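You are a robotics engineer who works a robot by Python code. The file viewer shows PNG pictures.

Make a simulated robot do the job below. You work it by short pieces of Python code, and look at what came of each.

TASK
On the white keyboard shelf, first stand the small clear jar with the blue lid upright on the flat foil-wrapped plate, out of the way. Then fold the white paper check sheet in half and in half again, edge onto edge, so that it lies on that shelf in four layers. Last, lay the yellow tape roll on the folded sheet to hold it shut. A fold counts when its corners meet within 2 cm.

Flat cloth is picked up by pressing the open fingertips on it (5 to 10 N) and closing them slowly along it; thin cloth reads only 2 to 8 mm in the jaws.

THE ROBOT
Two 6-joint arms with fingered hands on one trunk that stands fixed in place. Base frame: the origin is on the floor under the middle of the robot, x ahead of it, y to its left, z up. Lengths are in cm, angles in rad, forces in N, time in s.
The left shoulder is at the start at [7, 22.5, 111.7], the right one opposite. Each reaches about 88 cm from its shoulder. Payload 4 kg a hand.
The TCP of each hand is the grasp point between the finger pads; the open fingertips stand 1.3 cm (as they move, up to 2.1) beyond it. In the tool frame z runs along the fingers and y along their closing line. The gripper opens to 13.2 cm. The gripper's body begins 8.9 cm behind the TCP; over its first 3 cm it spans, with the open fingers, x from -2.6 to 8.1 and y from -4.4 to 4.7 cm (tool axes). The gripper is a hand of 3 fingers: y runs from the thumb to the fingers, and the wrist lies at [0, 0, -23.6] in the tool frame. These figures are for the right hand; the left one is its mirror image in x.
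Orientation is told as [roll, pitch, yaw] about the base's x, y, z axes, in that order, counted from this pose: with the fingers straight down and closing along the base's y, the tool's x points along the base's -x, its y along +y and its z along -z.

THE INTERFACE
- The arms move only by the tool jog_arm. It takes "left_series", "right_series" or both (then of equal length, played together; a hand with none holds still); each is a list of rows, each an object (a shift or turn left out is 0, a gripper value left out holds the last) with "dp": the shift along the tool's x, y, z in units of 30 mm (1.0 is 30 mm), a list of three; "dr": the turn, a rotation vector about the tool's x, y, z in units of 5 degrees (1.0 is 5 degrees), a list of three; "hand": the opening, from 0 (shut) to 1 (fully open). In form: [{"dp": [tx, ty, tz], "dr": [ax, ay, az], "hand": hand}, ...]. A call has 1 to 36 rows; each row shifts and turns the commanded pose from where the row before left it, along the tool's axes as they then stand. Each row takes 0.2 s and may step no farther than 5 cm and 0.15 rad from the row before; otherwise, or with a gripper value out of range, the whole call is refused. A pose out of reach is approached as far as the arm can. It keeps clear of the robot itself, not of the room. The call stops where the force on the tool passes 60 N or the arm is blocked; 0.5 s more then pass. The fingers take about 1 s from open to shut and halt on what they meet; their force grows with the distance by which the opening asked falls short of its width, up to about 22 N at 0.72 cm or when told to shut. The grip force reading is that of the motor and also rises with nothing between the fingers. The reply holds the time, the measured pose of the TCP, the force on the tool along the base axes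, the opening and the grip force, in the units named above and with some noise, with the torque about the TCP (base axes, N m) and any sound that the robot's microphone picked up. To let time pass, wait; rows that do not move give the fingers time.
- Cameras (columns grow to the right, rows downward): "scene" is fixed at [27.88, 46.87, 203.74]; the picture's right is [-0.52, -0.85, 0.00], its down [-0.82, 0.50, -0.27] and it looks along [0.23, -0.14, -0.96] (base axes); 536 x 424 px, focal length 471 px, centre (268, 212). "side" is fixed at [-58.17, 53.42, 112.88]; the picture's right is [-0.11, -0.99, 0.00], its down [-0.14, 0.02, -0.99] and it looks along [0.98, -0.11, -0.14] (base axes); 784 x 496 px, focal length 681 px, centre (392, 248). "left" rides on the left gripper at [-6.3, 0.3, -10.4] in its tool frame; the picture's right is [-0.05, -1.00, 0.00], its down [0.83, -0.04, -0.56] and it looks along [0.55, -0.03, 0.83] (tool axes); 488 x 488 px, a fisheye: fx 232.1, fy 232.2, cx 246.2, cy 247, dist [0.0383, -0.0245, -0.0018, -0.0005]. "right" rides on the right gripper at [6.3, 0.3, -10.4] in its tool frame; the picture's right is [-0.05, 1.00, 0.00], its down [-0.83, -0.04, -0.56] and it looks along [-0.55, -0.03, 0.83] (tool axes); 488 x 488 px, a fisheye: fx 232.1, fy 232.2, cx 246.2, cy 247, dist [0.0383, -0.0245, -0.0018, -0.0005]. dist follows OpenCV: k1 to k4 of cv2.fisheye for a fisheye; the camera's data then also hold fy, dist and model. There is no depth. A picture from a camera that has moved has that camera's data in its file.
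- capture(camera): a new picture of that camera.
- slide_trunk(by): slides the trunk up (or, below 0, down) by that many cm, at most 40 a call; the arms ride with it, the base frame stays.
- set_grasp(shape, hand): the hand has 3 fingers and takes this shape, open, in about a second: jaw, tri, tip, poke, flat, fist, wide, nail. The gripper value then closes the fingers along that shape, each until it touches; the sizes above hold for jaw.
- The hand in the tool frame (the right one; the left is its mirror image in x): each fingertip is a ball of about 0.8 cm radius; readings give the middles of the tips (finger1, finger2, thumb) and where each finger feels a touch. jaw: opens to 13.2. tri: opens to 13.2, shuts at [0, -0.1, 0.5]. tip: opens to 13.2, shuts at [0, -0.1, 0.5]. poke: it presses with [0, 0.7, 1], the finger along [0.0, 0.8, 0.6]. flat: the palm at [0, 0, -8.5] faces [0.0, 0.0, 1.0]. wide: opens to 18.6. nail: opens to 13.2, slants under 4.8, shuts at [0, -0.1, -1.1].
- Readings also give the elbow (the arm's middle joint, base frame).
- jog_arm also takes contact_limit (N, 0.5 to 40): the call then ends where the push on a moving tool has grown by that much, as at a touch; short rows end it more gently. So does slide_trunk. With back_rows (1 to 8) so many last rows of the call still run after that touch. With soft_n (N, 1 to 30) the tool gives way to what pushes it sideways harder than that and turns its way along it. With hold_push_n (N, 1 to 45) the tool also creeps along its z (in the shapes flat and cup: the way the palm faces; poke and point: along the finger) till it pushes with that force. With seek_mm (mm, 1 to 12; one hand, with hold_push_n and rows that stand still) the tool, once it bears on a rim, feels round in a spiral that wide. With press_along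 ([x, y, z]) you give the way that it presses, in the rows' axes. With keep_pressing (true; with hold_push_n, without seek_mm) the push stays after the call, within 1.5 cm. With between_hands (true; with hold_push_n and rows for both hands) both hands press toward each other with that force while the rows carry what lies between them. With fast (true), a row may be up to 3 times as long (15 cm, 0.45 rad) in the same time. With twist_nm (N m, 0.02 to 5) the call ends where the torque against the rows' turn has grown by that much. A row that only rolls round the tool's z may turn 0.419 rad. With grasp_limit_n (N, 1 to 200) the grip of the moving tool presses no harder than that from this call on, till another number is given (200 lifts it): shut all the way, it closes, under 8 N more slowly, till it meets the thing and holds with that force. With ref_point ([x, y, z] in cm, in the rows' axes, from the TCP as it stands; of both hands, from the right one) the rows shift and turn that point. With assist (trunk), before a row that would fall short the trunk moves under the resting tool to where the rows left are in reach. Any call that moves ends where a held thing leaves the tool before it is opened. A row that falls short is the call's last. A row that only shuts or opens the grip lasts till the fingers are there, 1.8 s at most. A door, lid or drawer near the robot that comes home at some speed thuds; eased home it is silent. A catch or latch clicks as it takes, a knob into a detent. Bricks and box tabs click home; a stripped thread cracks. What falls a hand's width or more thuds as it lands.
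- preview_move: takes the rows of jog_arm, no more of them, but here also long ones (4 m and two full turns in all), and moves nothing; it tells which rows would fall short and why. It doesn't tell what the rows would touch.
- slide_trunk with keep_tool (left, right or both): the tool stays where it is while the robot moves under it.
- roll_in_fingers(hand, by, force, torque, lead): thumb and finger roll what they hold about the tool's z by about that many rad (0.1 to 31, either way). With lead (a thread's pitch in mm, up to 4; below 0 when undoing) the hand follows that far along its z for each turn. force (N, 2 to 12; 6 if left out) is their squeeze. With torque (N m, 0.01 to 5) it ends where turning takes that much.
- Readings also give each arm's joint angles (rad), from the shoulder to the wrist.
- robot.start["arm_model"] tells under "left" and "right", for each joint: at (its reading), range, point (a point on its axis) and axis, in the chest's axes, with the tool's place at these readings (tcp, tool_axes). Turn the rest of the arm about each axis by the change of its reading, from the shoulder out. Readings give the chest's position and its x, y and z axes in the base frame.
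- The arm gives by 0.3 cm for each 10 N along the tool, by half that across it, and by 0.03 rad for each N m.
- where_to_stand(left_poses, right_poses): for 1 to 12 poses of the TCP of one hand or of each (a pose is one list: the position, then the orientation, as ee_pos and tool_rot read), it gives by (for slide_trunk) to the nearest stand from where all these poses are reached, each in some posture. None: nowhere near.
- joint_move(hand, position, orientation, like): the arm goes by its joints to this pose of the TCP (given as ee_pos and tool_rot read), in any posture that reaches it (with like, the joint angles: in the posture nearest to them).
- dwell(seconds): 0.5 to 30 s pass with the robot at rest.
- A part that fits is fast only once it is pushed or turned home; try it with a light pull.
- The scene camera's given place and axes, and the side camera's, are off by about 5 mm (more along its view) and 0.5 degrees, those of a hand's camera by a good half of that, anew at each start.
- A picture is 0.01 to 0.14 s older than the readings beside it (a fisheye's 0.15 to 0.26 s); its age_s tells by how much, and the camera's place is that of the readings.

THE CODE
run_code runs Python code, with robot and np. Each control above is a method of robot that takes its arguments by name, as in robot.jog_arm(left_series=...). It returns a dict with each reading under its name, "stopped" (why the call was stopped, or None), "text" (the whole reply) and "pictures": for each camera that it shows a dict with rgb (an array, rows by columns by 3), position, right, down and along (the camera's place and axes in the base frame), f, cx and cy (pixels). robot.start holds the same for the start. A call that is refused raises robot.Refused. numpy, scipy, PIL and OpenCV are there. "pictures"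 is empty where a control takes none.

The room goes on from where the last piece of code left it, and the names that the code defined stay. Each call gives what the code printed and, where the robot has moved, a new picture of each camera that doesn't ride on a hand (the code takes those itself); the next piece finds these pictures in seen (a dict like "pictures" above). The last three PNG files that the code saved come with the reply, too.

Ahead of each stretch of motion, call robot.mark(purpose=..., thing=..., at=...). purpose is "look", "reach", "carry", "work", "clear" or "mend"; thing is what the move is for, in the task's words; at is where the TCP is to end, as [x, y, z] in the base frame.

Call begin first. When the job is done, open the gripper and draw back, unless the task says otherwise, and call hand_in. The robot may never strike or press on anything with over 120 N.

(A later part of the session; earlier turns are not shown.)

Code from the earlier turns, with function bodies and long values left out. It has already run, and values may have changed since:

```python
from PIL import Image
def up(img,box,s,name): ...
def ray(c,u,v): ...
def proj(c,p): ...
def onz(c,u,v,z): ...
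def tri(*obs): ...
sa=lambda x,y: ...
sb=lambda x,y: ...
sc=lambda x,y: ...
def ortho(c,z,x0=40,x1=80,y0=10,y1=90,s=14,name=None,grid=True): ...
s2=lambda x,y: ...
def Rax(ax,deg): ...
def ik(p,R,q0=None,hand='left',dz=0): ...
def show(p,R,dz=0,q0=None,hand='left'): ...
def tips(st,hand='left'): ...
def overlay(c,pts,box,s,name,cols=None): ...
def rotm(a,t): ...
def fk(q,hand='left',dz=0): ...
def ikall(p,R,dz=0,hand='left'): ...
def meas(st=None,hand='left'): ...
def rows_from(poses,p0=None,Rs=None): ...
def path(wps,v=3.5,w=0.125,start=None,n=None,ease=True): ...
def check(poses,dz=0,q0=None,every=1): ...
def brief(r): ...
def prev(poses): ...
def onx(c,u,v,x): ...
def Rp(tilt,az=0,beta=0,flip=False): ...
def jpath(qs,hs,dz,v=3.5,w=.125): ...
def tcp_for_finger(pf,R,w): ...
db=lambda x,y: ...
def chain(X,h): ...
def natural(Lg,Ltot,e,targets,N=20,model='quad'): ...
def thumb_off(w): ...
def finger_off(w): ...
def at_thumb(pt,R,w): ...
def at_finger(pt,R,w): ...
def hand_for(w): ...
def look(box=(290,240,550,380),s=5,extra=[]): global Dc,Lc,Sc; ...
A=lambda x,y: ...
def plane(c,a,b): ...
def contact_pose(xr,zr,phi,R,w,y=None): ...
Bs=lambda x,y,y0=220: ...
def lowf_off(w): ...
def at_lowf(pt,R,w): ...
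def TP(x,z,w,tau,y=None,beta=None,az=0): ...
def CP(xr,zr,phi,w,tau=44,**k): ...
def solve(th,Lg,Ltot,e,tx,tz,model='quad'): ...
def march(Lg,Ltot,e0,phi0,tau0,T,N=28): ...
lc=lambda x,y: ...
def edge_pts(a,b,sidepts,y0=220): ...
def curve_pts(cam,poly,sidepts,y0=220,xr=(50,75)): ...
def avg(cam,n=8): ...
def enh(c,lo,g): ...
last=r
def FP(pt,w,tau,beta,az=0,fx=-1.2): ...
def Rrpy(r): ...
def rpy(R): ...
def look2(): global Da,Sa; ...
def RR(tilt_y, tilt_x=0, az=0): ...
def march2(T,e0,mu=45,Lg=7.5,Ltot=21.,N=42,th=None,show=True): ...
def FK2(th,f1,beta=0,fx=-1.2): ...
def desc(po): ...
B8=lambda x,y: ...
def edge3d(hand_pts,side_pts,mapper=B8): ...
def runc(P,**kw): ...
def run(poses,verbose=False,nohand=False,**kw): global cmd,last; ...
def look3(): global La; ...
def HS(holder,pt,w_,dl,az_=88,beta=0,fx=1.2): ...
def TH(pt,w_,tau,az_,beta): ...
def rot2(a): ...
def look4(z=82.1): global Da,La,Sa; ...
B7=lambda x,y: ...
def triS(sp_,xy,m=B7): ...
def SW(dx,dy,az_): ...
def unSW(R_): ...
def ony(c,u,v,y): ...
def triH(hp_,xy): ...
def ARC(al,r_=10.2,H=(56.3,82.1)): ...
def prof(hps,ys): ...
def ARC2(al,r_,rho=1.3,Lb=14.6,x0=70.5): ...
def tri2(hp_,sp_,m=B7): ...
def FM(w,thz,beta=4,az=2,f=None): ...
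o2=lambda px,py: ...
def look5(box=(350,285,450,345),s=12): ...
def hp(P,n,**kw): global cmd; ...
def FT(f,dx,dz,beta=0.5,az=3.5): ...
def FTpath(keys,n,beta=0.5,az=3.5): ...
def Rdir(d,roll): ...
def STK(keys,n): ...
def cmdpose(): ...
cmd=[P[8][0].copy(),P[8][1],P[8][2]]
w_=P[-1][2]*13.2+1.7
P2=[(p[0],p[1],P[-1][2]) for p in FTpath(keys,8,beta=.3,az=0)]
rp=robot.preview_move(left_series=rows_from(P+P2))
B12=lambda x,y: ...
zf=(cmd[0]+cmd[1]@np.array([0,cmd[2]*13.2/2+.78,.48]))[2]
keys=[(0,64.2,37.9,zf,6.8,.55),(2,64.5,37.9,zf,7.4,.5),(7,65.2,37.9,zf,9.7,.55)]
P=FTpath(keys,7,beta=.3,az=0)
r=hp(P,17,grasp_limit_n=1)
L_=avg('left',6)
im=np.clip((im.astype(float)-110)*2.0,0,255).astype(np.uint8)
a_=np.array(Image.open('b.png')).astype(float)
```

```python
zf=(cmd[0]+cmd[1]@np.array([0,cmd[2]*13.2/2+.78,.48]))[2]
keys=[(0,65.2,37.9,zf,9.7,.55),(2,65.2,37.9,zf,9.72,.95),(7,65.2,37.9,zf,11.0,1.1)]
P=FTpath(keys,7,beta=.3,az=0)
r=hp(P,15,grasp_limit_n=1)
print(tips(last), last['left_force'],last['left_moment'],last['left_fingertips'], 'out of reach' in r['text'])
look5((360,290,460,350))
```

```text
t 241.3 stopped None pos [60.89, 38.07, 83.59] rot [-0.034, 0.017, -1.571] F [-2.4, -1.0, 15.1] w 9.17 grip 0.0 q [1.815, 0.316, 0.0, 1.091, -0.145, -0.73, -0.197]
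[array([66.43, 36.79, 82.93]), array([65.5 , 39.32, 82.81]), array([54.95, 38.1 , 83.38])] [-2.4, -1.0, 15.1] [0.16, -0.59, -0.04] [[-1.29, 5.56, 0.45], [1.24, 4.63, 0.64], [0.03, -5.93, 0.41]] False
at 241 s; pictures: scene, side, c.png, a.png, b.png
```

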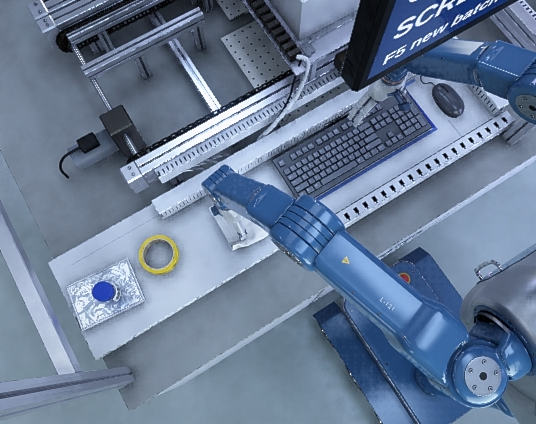

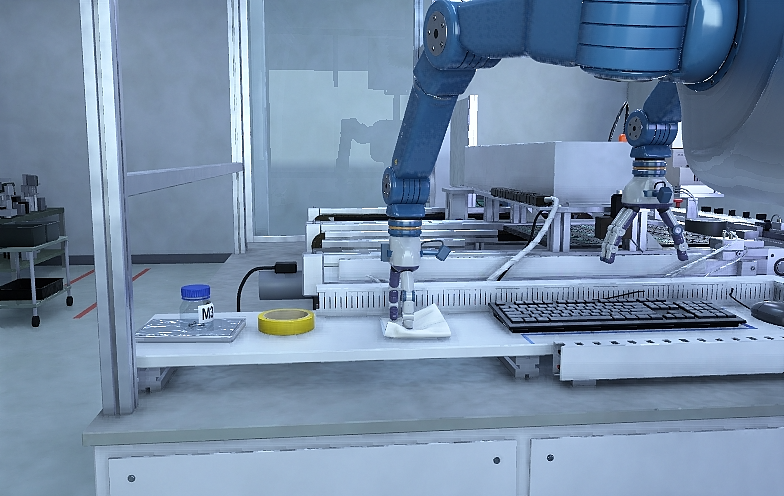

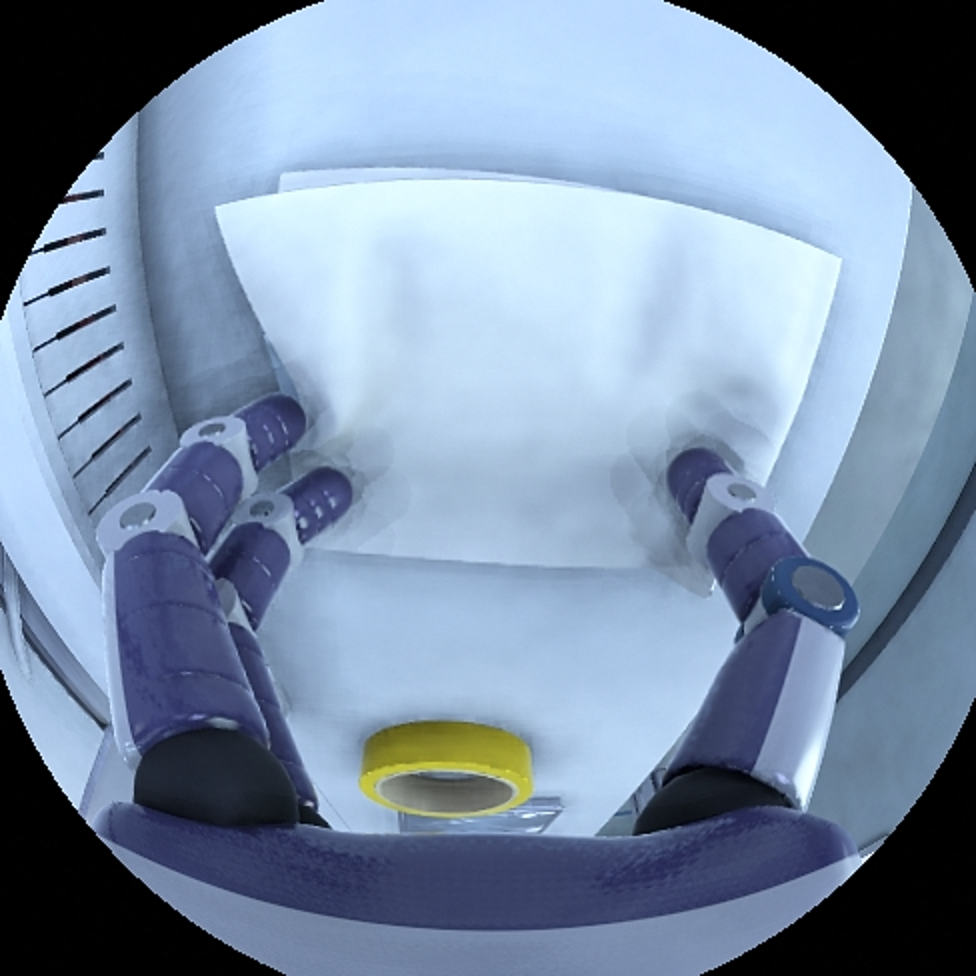

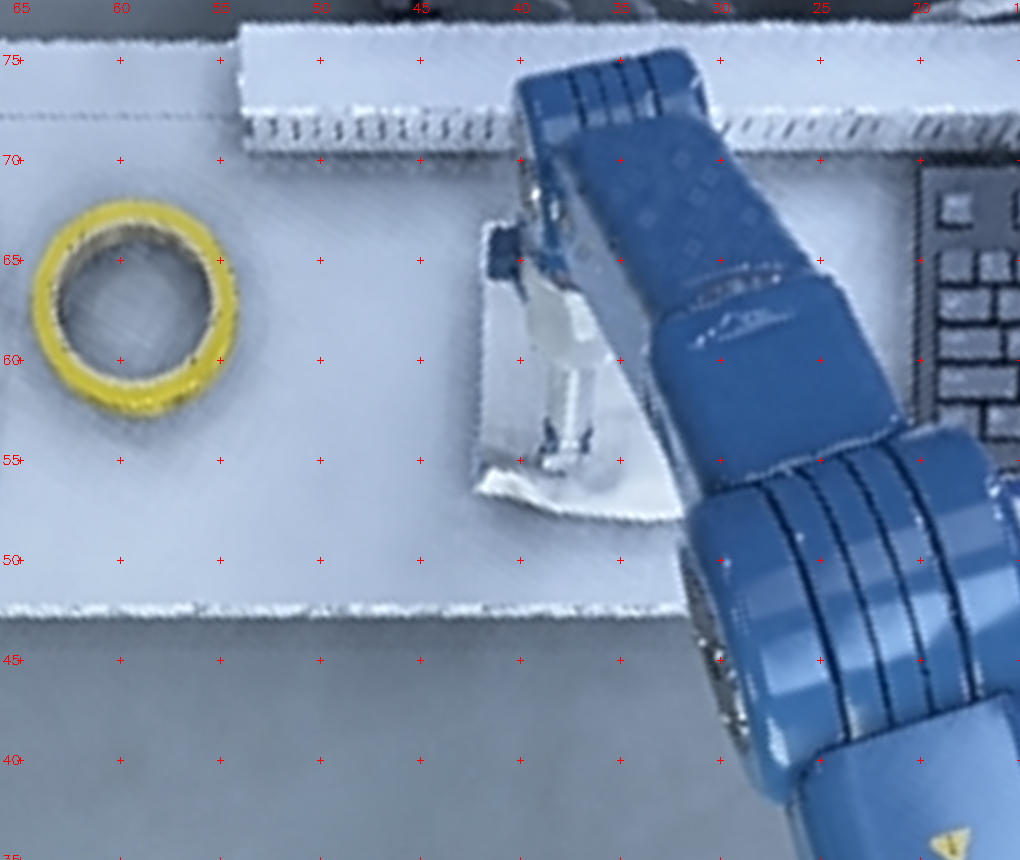

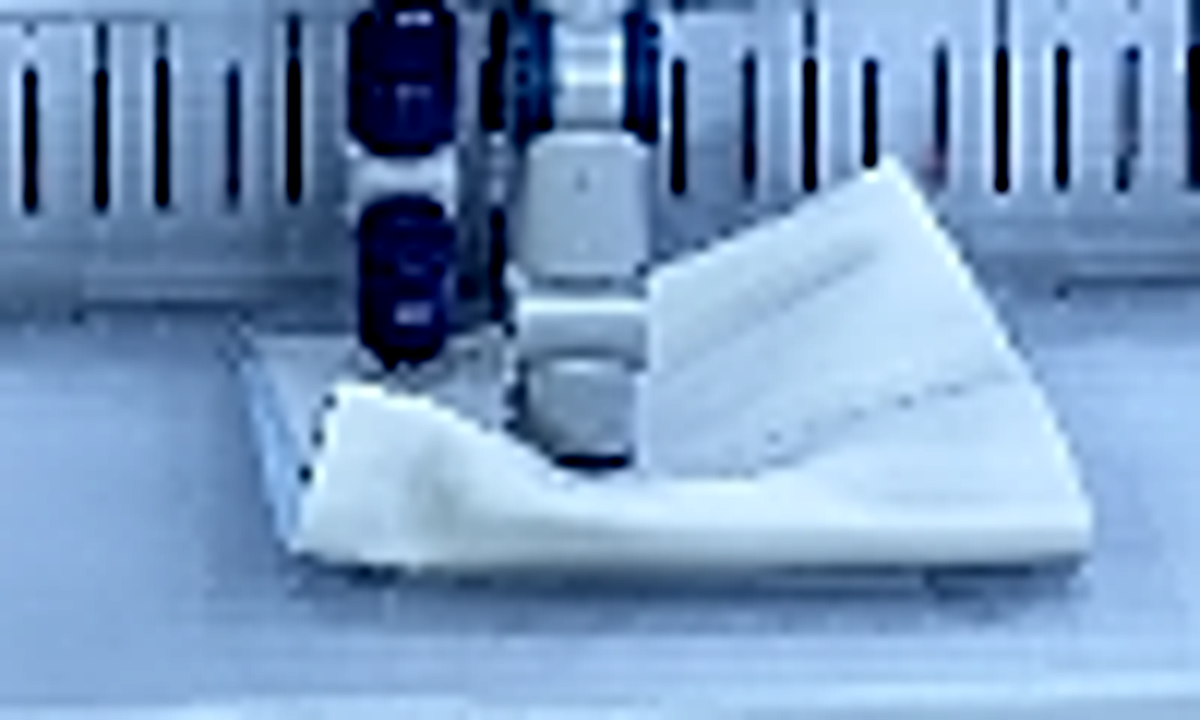

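```python
zf=(cmd[0]+cmd[1]@np.array([0,cmd[2]*13.2/2+.78,.48]))[2]
keys=[(0,65.2,37.9,zf,11.0,1.1),(5,65.0,37.9,zf,12.2,1.0)]
P=FTpath(keys,5,beta=.3,az=0)
r=hp(P,14,grasp_limit_n=1)
print(tips(last), last['left_force'],last['left_moment'],last['left_fingertips'], 'out of reach' in r['text'])
look5((360,290,460,350))
```

```text
t 242.9 stopped None pos [59.61, 38.14, 83.44] rot [-0.027, 0.011, -1.563] F [-0.8, 1.0, 13.0] w 11.28 grip 0.8 q [1.852, 0.333, 0.0, 1.182, -0.166, -0.668, -0.183]
[array([65.91, 37.01, 82.87]), array([66.28, 39.38, 82.81]), array([52.97, 38.07, 83.31])] [-0.8, 1.0, 13.0] [0.06, -0.61, 0.11] [[-1.19, 6.3, 0.39], [1.18, 6.69, 0.46], [-0.02, -6.63, 0.31]] False
at 243 s; pictures: scene, side, c.png, a.png, b.png
```

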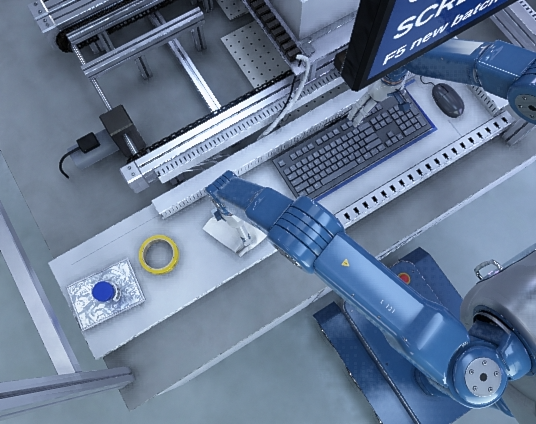

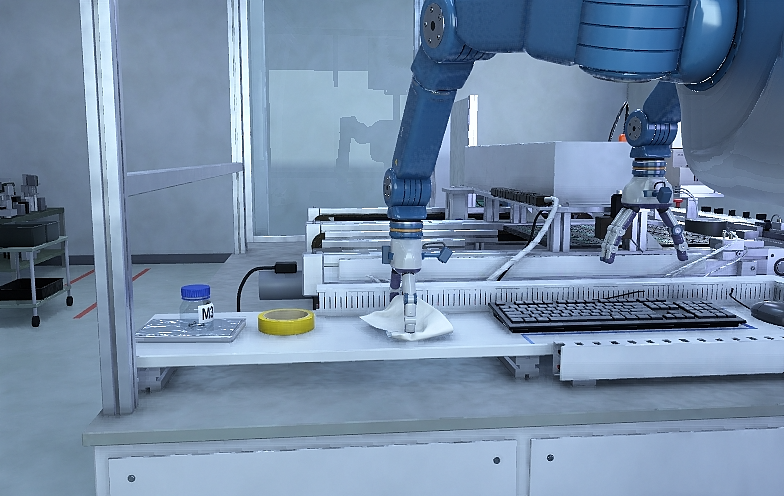

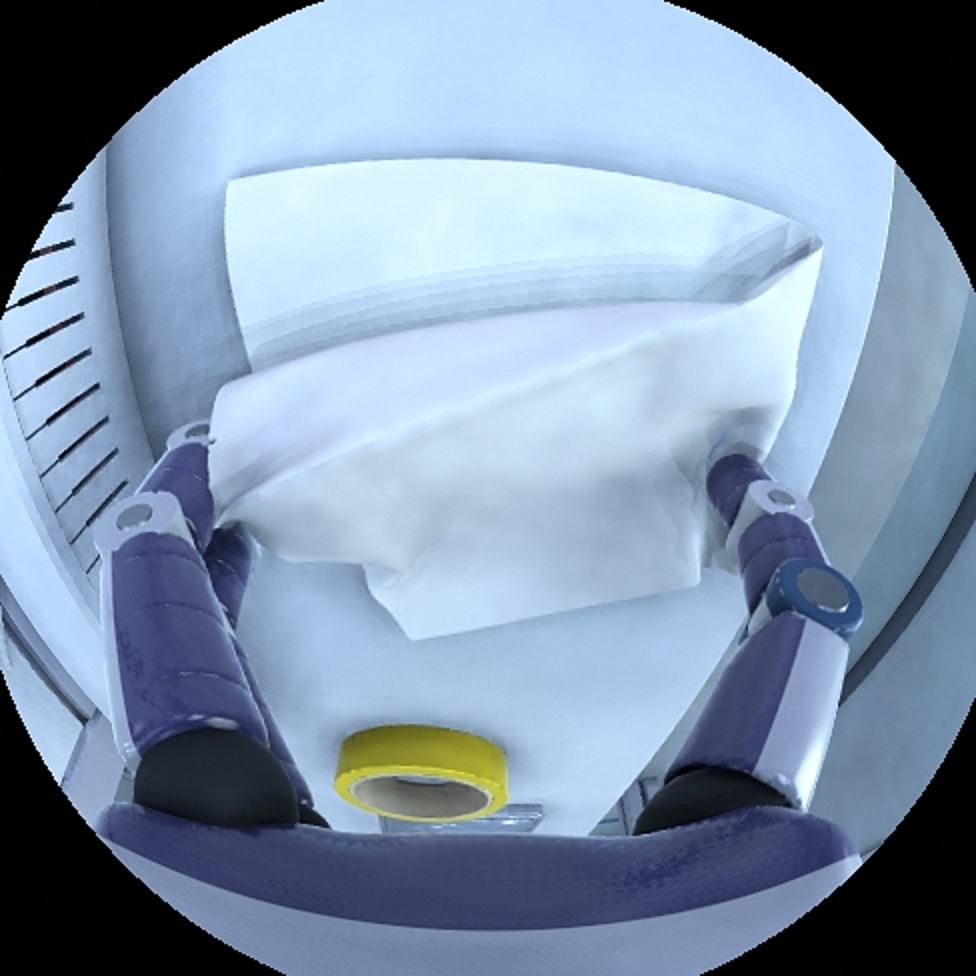

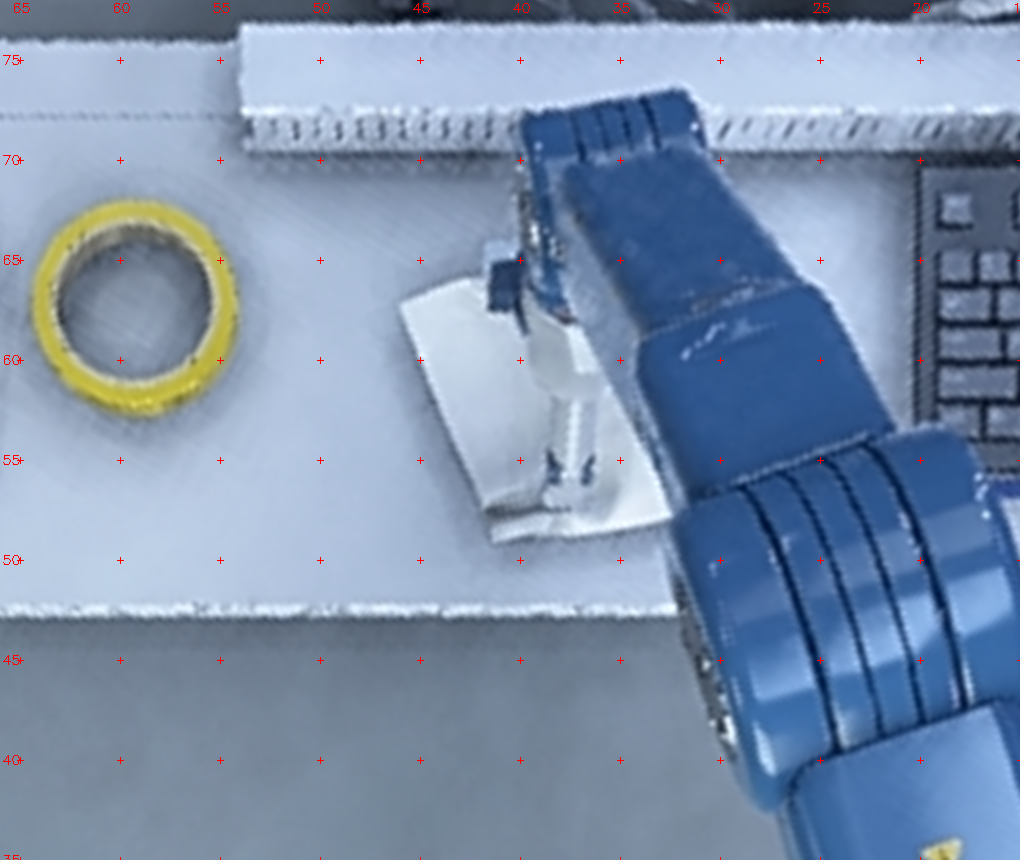

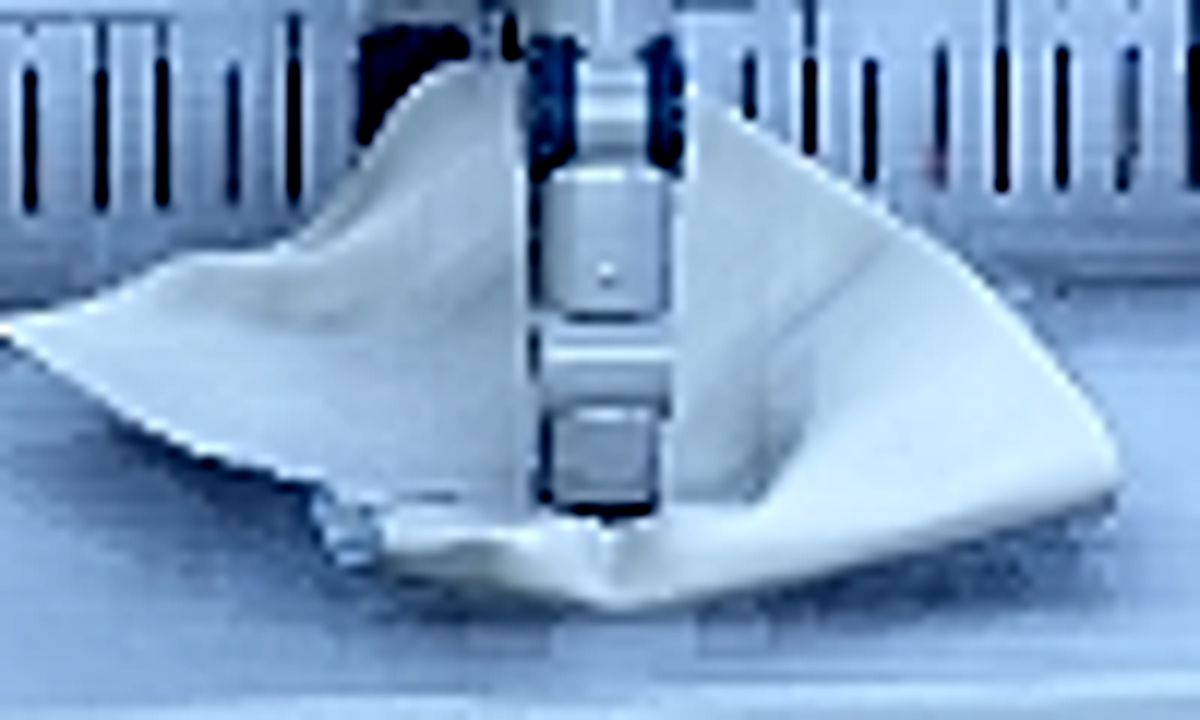

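```python
print('base far right',onz(*lc(228,181),82.1))
print('fold right',tri2((823,244),(1118,480),B12))
print('flap far left',triS((0,330),o2(400,304),B12),tri2((413,640),(0,330),B12))
print('fold left',triS((375,520),o2(493,541),B12))
L_=avg('left',6)
im=np.array(Image.fromarray(L_['rgb']).crop((90,70,430,330)).resize((1360,1040),Image.BICUBIC)).astype(float)
Image.fromarray(np.clip((im-130)*2.1,0,255).astype(np.uint8)).save('c.png')
im=ortho(avg('scene',8),82.1,48,70,28,48,46); im=np.clip((im.astype(float)-100)*1.8,0,255).astype(np.uint8); Image.fromarray(im).save('a.png')
overlay(avg('side',8),[],(356,290,458,346),13,'b.png'); a_=np.array(Image.open('b.png')).astype(float); Image.fromarray(np.clip((a_-100)*1.8,0,255).astype(np.uint8)).save('b.png')
```

```text
base far right [66.68 30.39 82.1 ]
fold right (array([51.98, 30.81, 83.66]), np.float64(0.1))
flap far left (array([62.54, 46.01, 83.7 ]), np.float64(0.27)) (array([62.14, 45.38, 83.23]), np.float64(0.67))
fold left (array([50.84, 41.43, 83.73]), np.float64(0.07))
at 243 s; pictures: c.png, a.png, b.png
```

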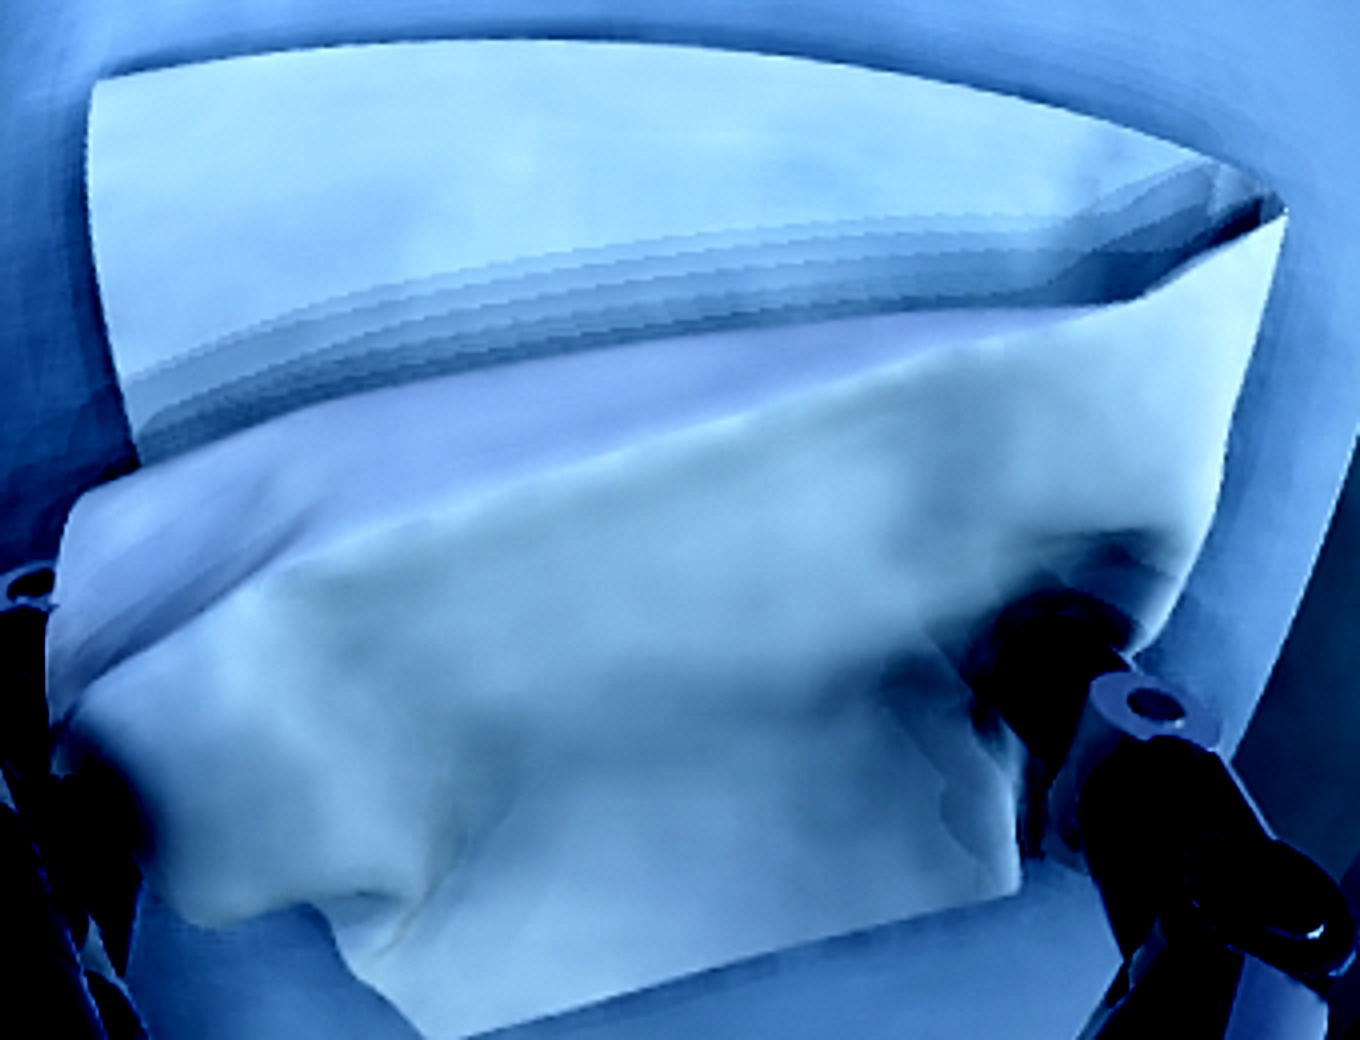

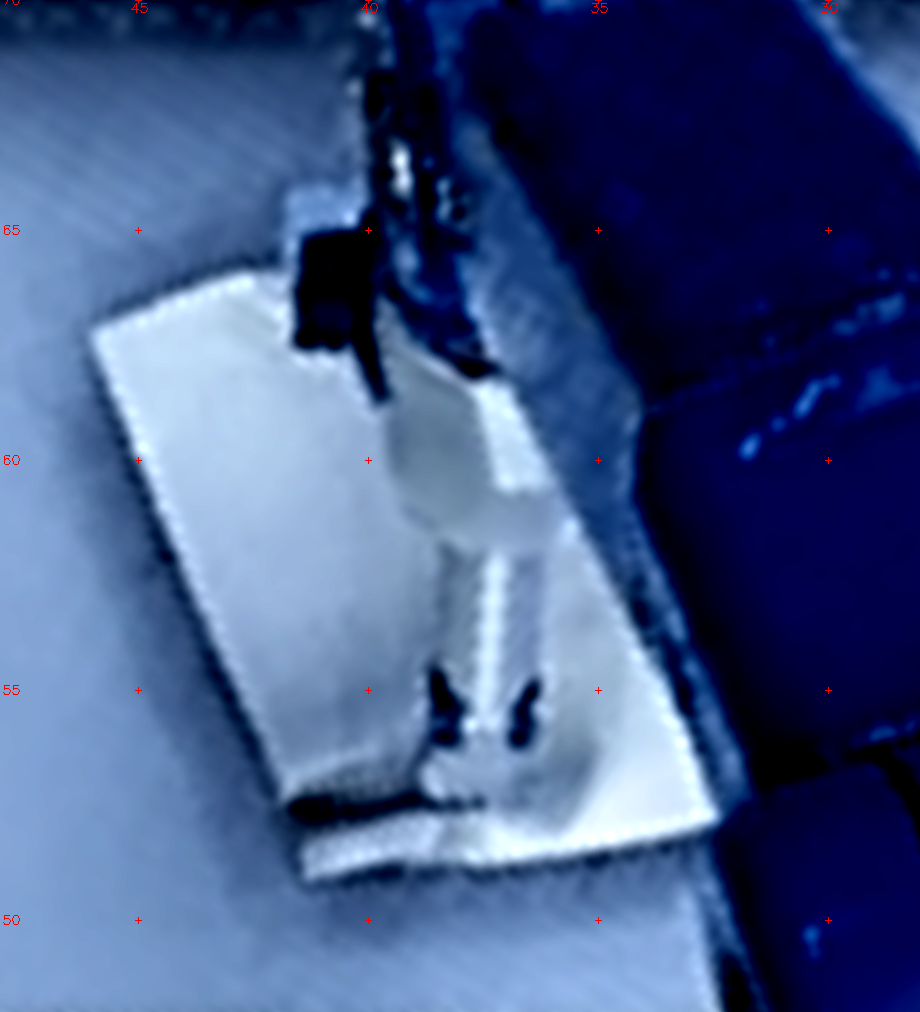

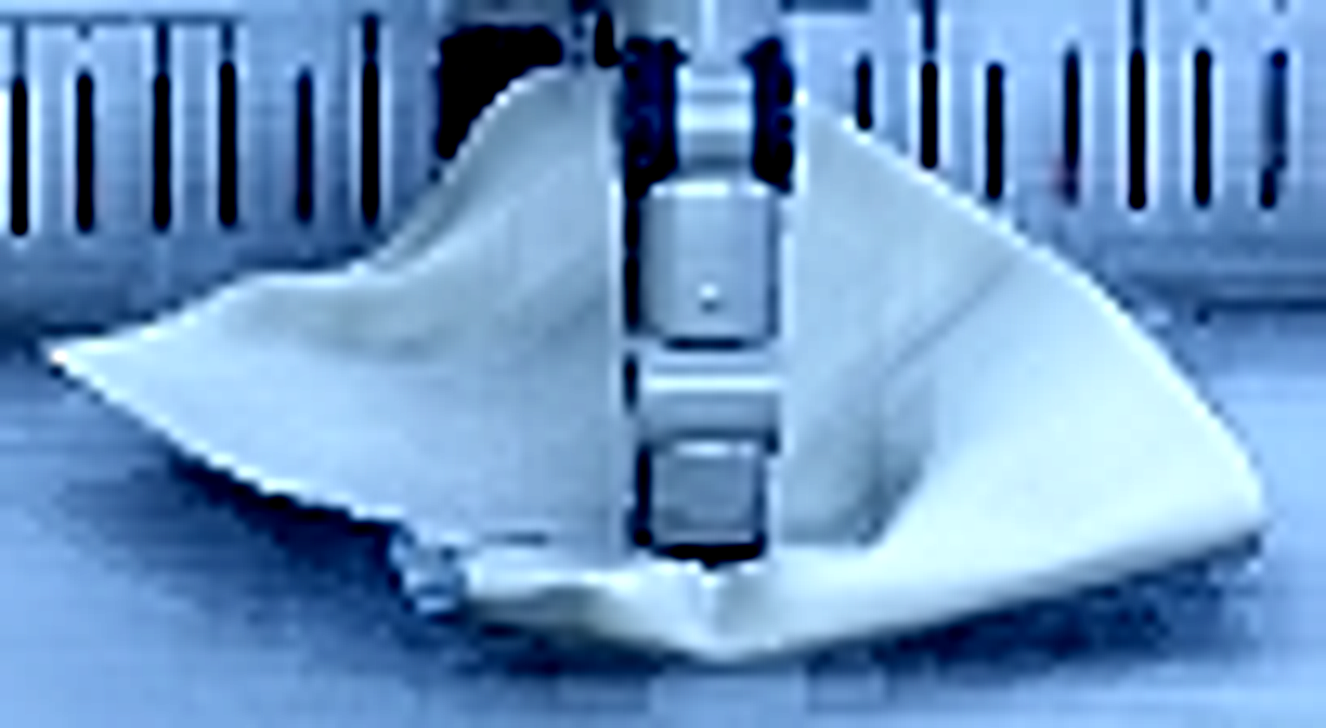

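```python
robot.mark(purpose='mend',thing='white paper check sheet (outer layer slipped and twisted)',at=[60,38,87])
th_=cmd[0]+cmd[1]@thumb_off(cmd[2]*13.2); print(th_,desc(cmd))
thm=tips(last)[2]
# commanded thumb stays about where it is; fingers rise and open
W=[HS('th',th_+[0,0,-.45],11.0,.5,0,.3,fx=-1.2),HS('th',th_+[.1,0,-.35],13.1,1.0,0,1,fx=-1.2)]
for w_ in W: print(desc(w_))
P=path(W,n=7)
r=runc(P,grasp_limit_n=1)
print(tips(last), last['left_force'],last['left_moment'])
look5((355,285,465,350))
B12=lambda x,y:(Dc,355+x/12-.5,285+y/12-.5)
```

```text
[52.8  37.9  83.52] w 10.54 th [52.8  37.9  83.52] f1 [65.   36.7  82.51] f2 [65.   39.1  82.52] rpy [ -4.2   0.3 -90. ]
w 11.00 th [52.8  37.9  83.09] f1 [65.49 36.7  83.59] f2 [65.49 39.1  83.6 ] rpy [  2.7   0.3 -90. ]
w 13.10 th [52.9  37.9  83.19] f1 [67.66 36.7  84.19] f2 [67.66 39.1  84.23] rpy [  4.3   1.  -89.9]
t 245.3 stopped None pos [60.12, 37.99, 83.55] rot [0.061, 0.021, -1.568] F [1.3, -0.3, 11.3] w 13.12 grip 0.1 q [1.897, 0.347, 0.0, 1.285, -0.209, -0.524, -0.155]
[array([67.39, 36.78, 83.48]), array([67.45, 39.14, 83.54]), array([52.17, 37.94, 82.8 ])] [1.3, -0.3, 11.3] [-0.02, 0.87, 0.02]
at 245 s; pictures: scene, side, c.png, a.png, b.png
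```

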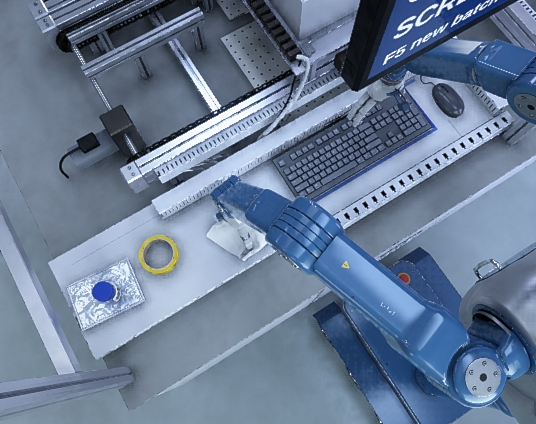

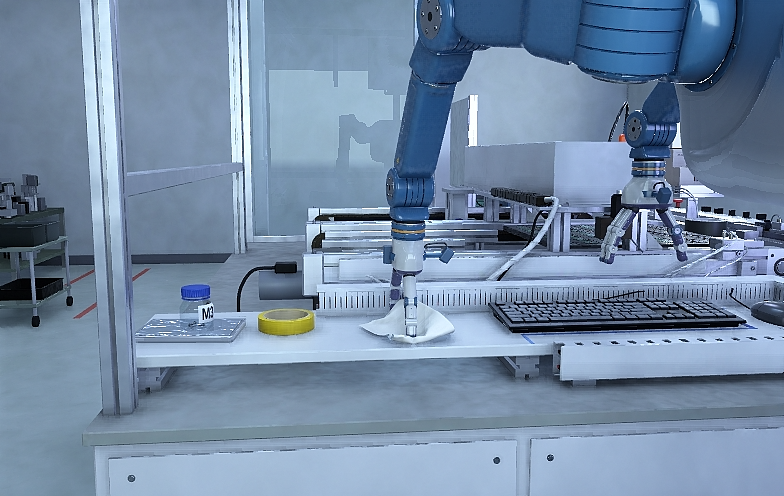

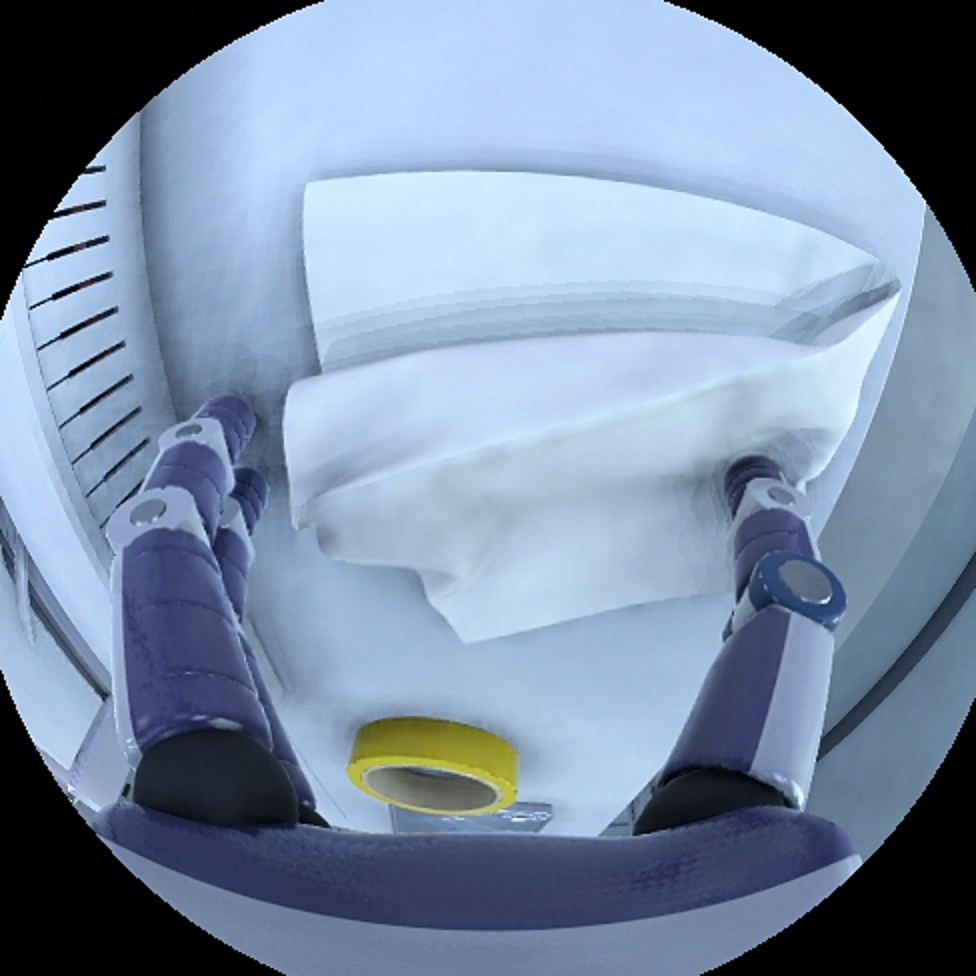

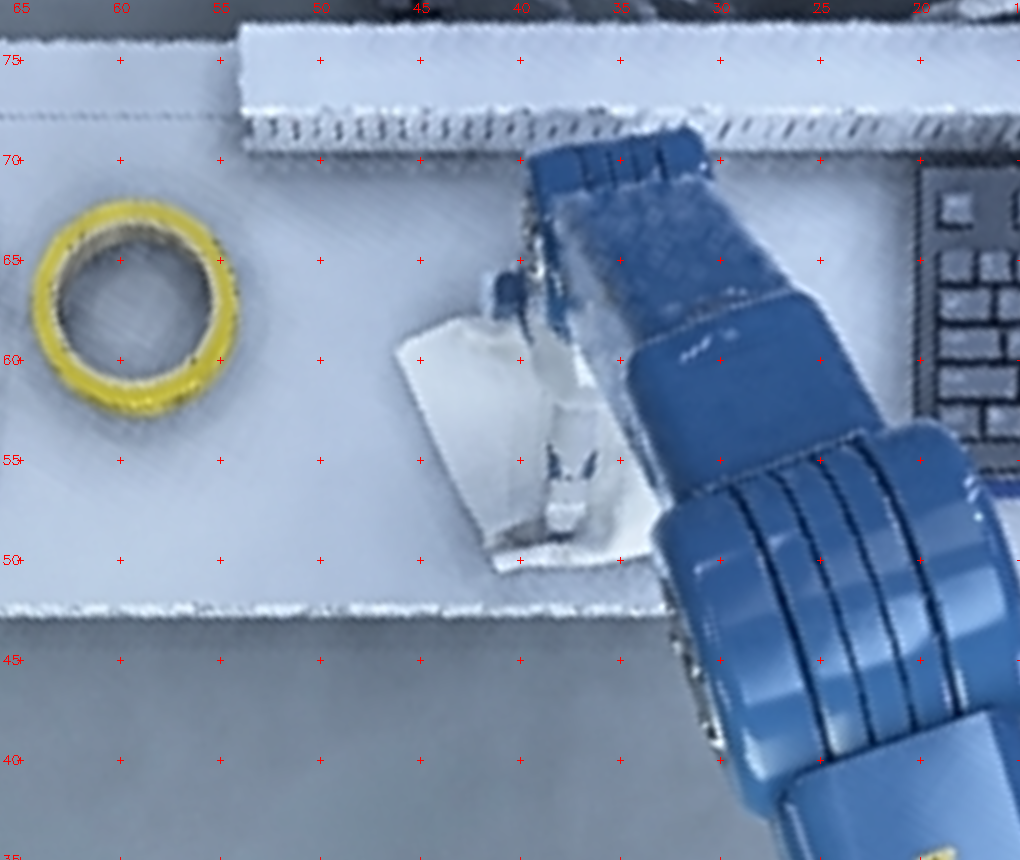

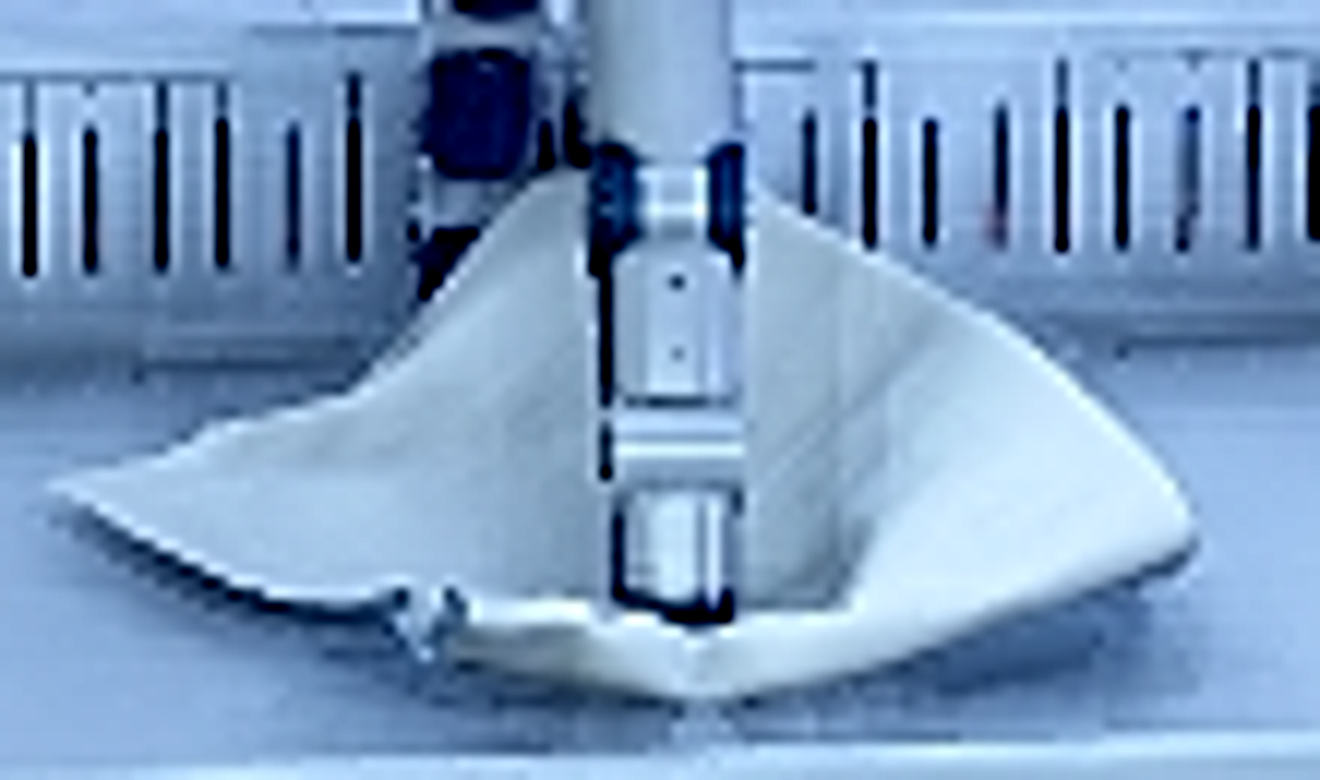

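```python
P=path([(cmd[0]+[0,0,1.5],cmd[1],cmd[2]),(cmd[0]+[-.5,0,6.5],cmd[1],cmd[2])],v=1.2)
r=runc(P,nohand=True)
print(tips(last), last['left_force'],last['left_moment'])
look5((355,280,465,350))
B12=lambda x,y:(Dc,355+x/12-.5,280+y/12-.5)
```

```text
t 247.2 stopped None pos [59.61, 37.79, 89.44] rot [0.082, 0.019, -1.571] F [0.6, 0.2, 0.5] w 13.05 grip 0.1 q [2.089, 0.389, 0.0, 1.442, -0.342, -0.536, -0.065]
[array([67.02, 36.59, 89.52]), array([66.94, 38.92, 89.58]), array([52.3 , 37.84, 88.49])] [0.6, 0.2, 0.5] [0.0, 0.03, -0.01]
at 247 s; pictures: scene, side, c.png, a.png, b.png
```

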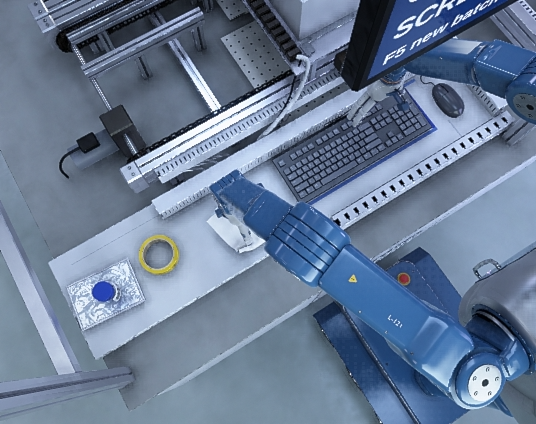

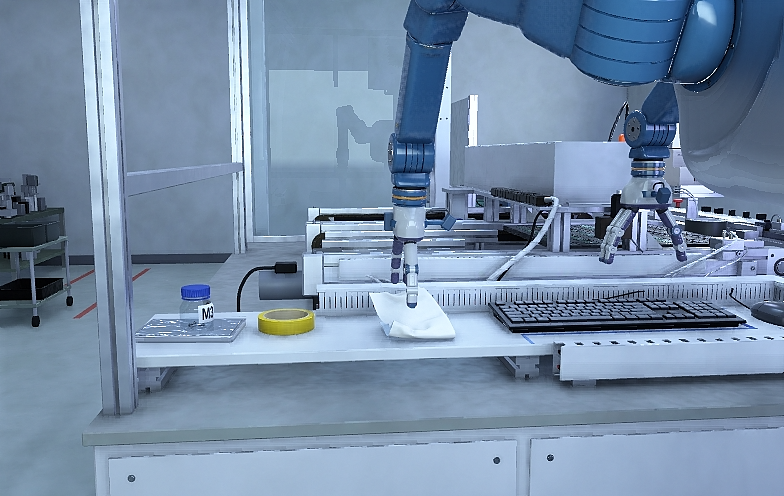

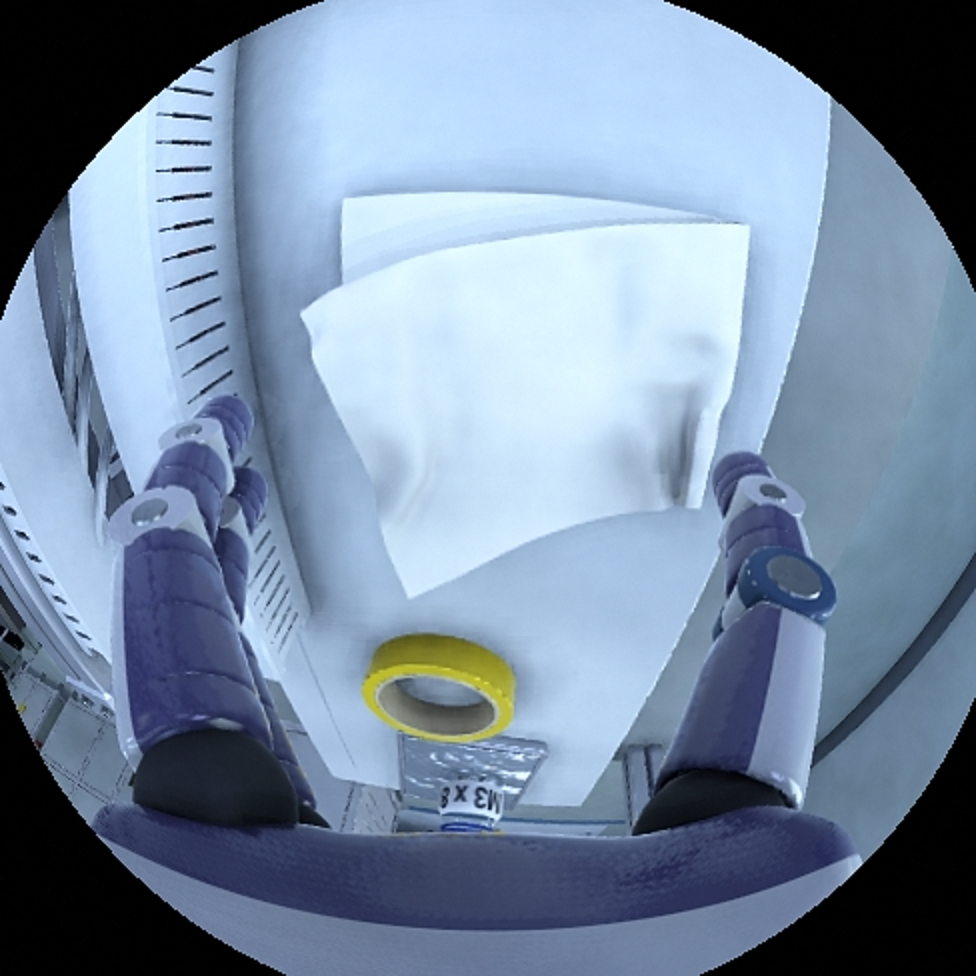

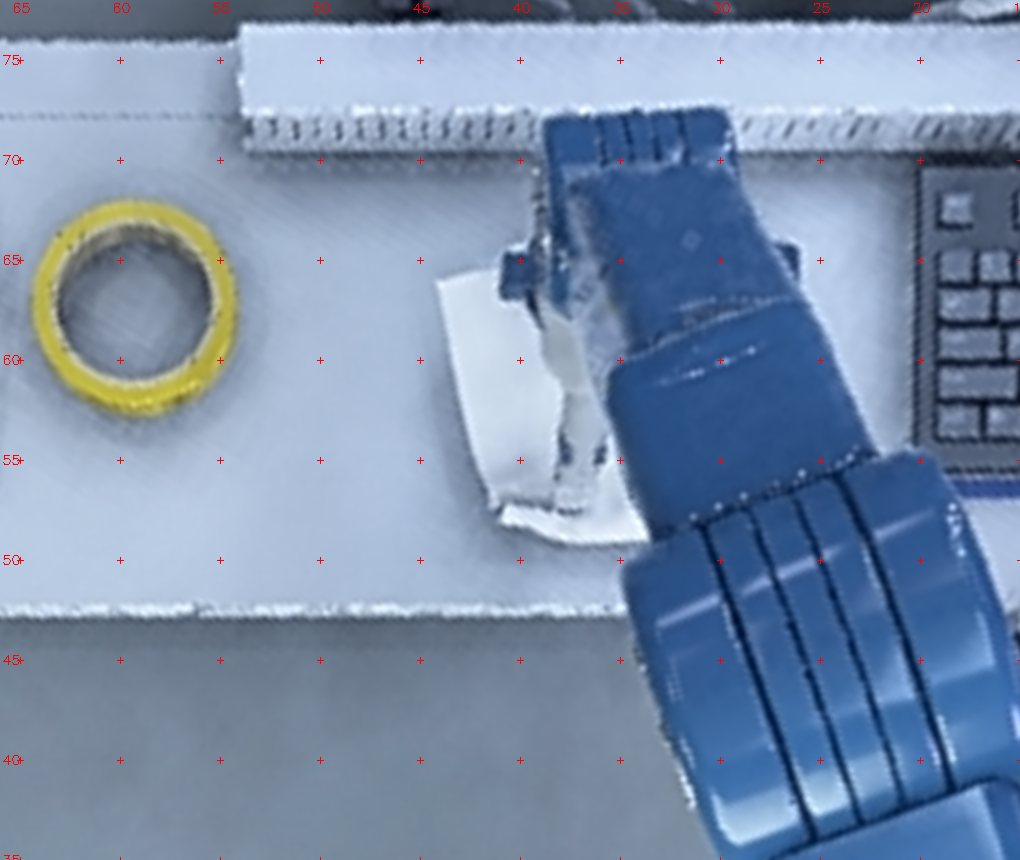

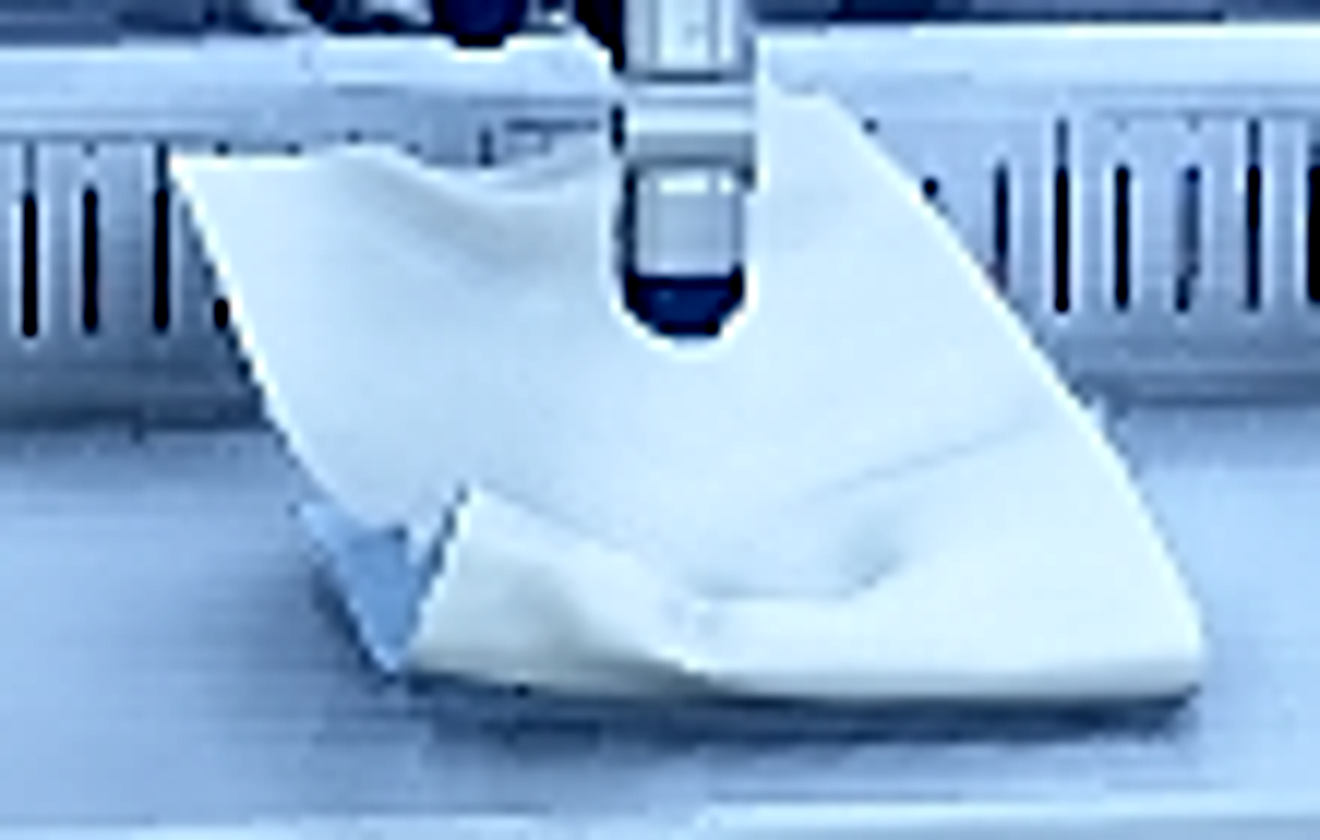

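```python
print('base far right',onz(*lc(342,199),82.1))
print('fold right',tri2((749,225),(1203,655),B12))
print('flap far right',tri2((301,314),(820,97),B12))
print('flap far left',triS((168,157),o2(437,283),B12),tri2((410,598),(168,157),B12))
print('base far left', onz(*B12(300,512),81.75)+[0,.2,.3])
print('peak left',triS((472,492),o2(503,506),B12),tri2((700,507),(472,492),B12))
print('K left',triS((405,665),o2(499,521),B12))
L_=avg('left',6)
im=np.array(Image.fromarray(L_['rgb']).crop((140,85,390,310)).resize((1250,1125),Image.BICUBIC)).astype(float)
Image.fromarray(np.clip((im-160)*2.7,0,255).astype(np.uint8)).save('c.png')
im=ortho(avg('scene',8),82.1,48,70,28,48,46); im=np.clip((im.astype(float)-110)*1.9,0,255).astype(np.uint8); Image.fromarray(im).save('a.png')
overlay(avg('side',10),[],(366,286,460,346),14,'b.png'); a_=np.array(Image.open('b.png')).astype(float); Image.fromarray(np.clip((a_-140)*2.3,0,255).astype(np.uint8)).save('b.png')
```

```text
base far right [66.17 30.84 82.1 ]
fold right (array([51.47, 30.47, 83.01]), np.float64(0.03))
flap far right (array([64.9 , 33.93, 88.46]), np.float64(0.17))
flap far left (array([62.24, 44.29, 88.24]), np.float64(0.18)) (array([62.43, 44.2 , 88.33]), np.float64(0.16))
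base far left [64.83 41.88 82.05]
peak left (array([52.22, 41.02, 85.46]), np.float64(0.34)) (array([51.78, 40.8 , 85.61]), np.float64(0.08))
K left (array([51.96, 41.1 , 83.08]), np.float64(0.55))
at 247 s; pictures: c.png, a.png, b.png
```

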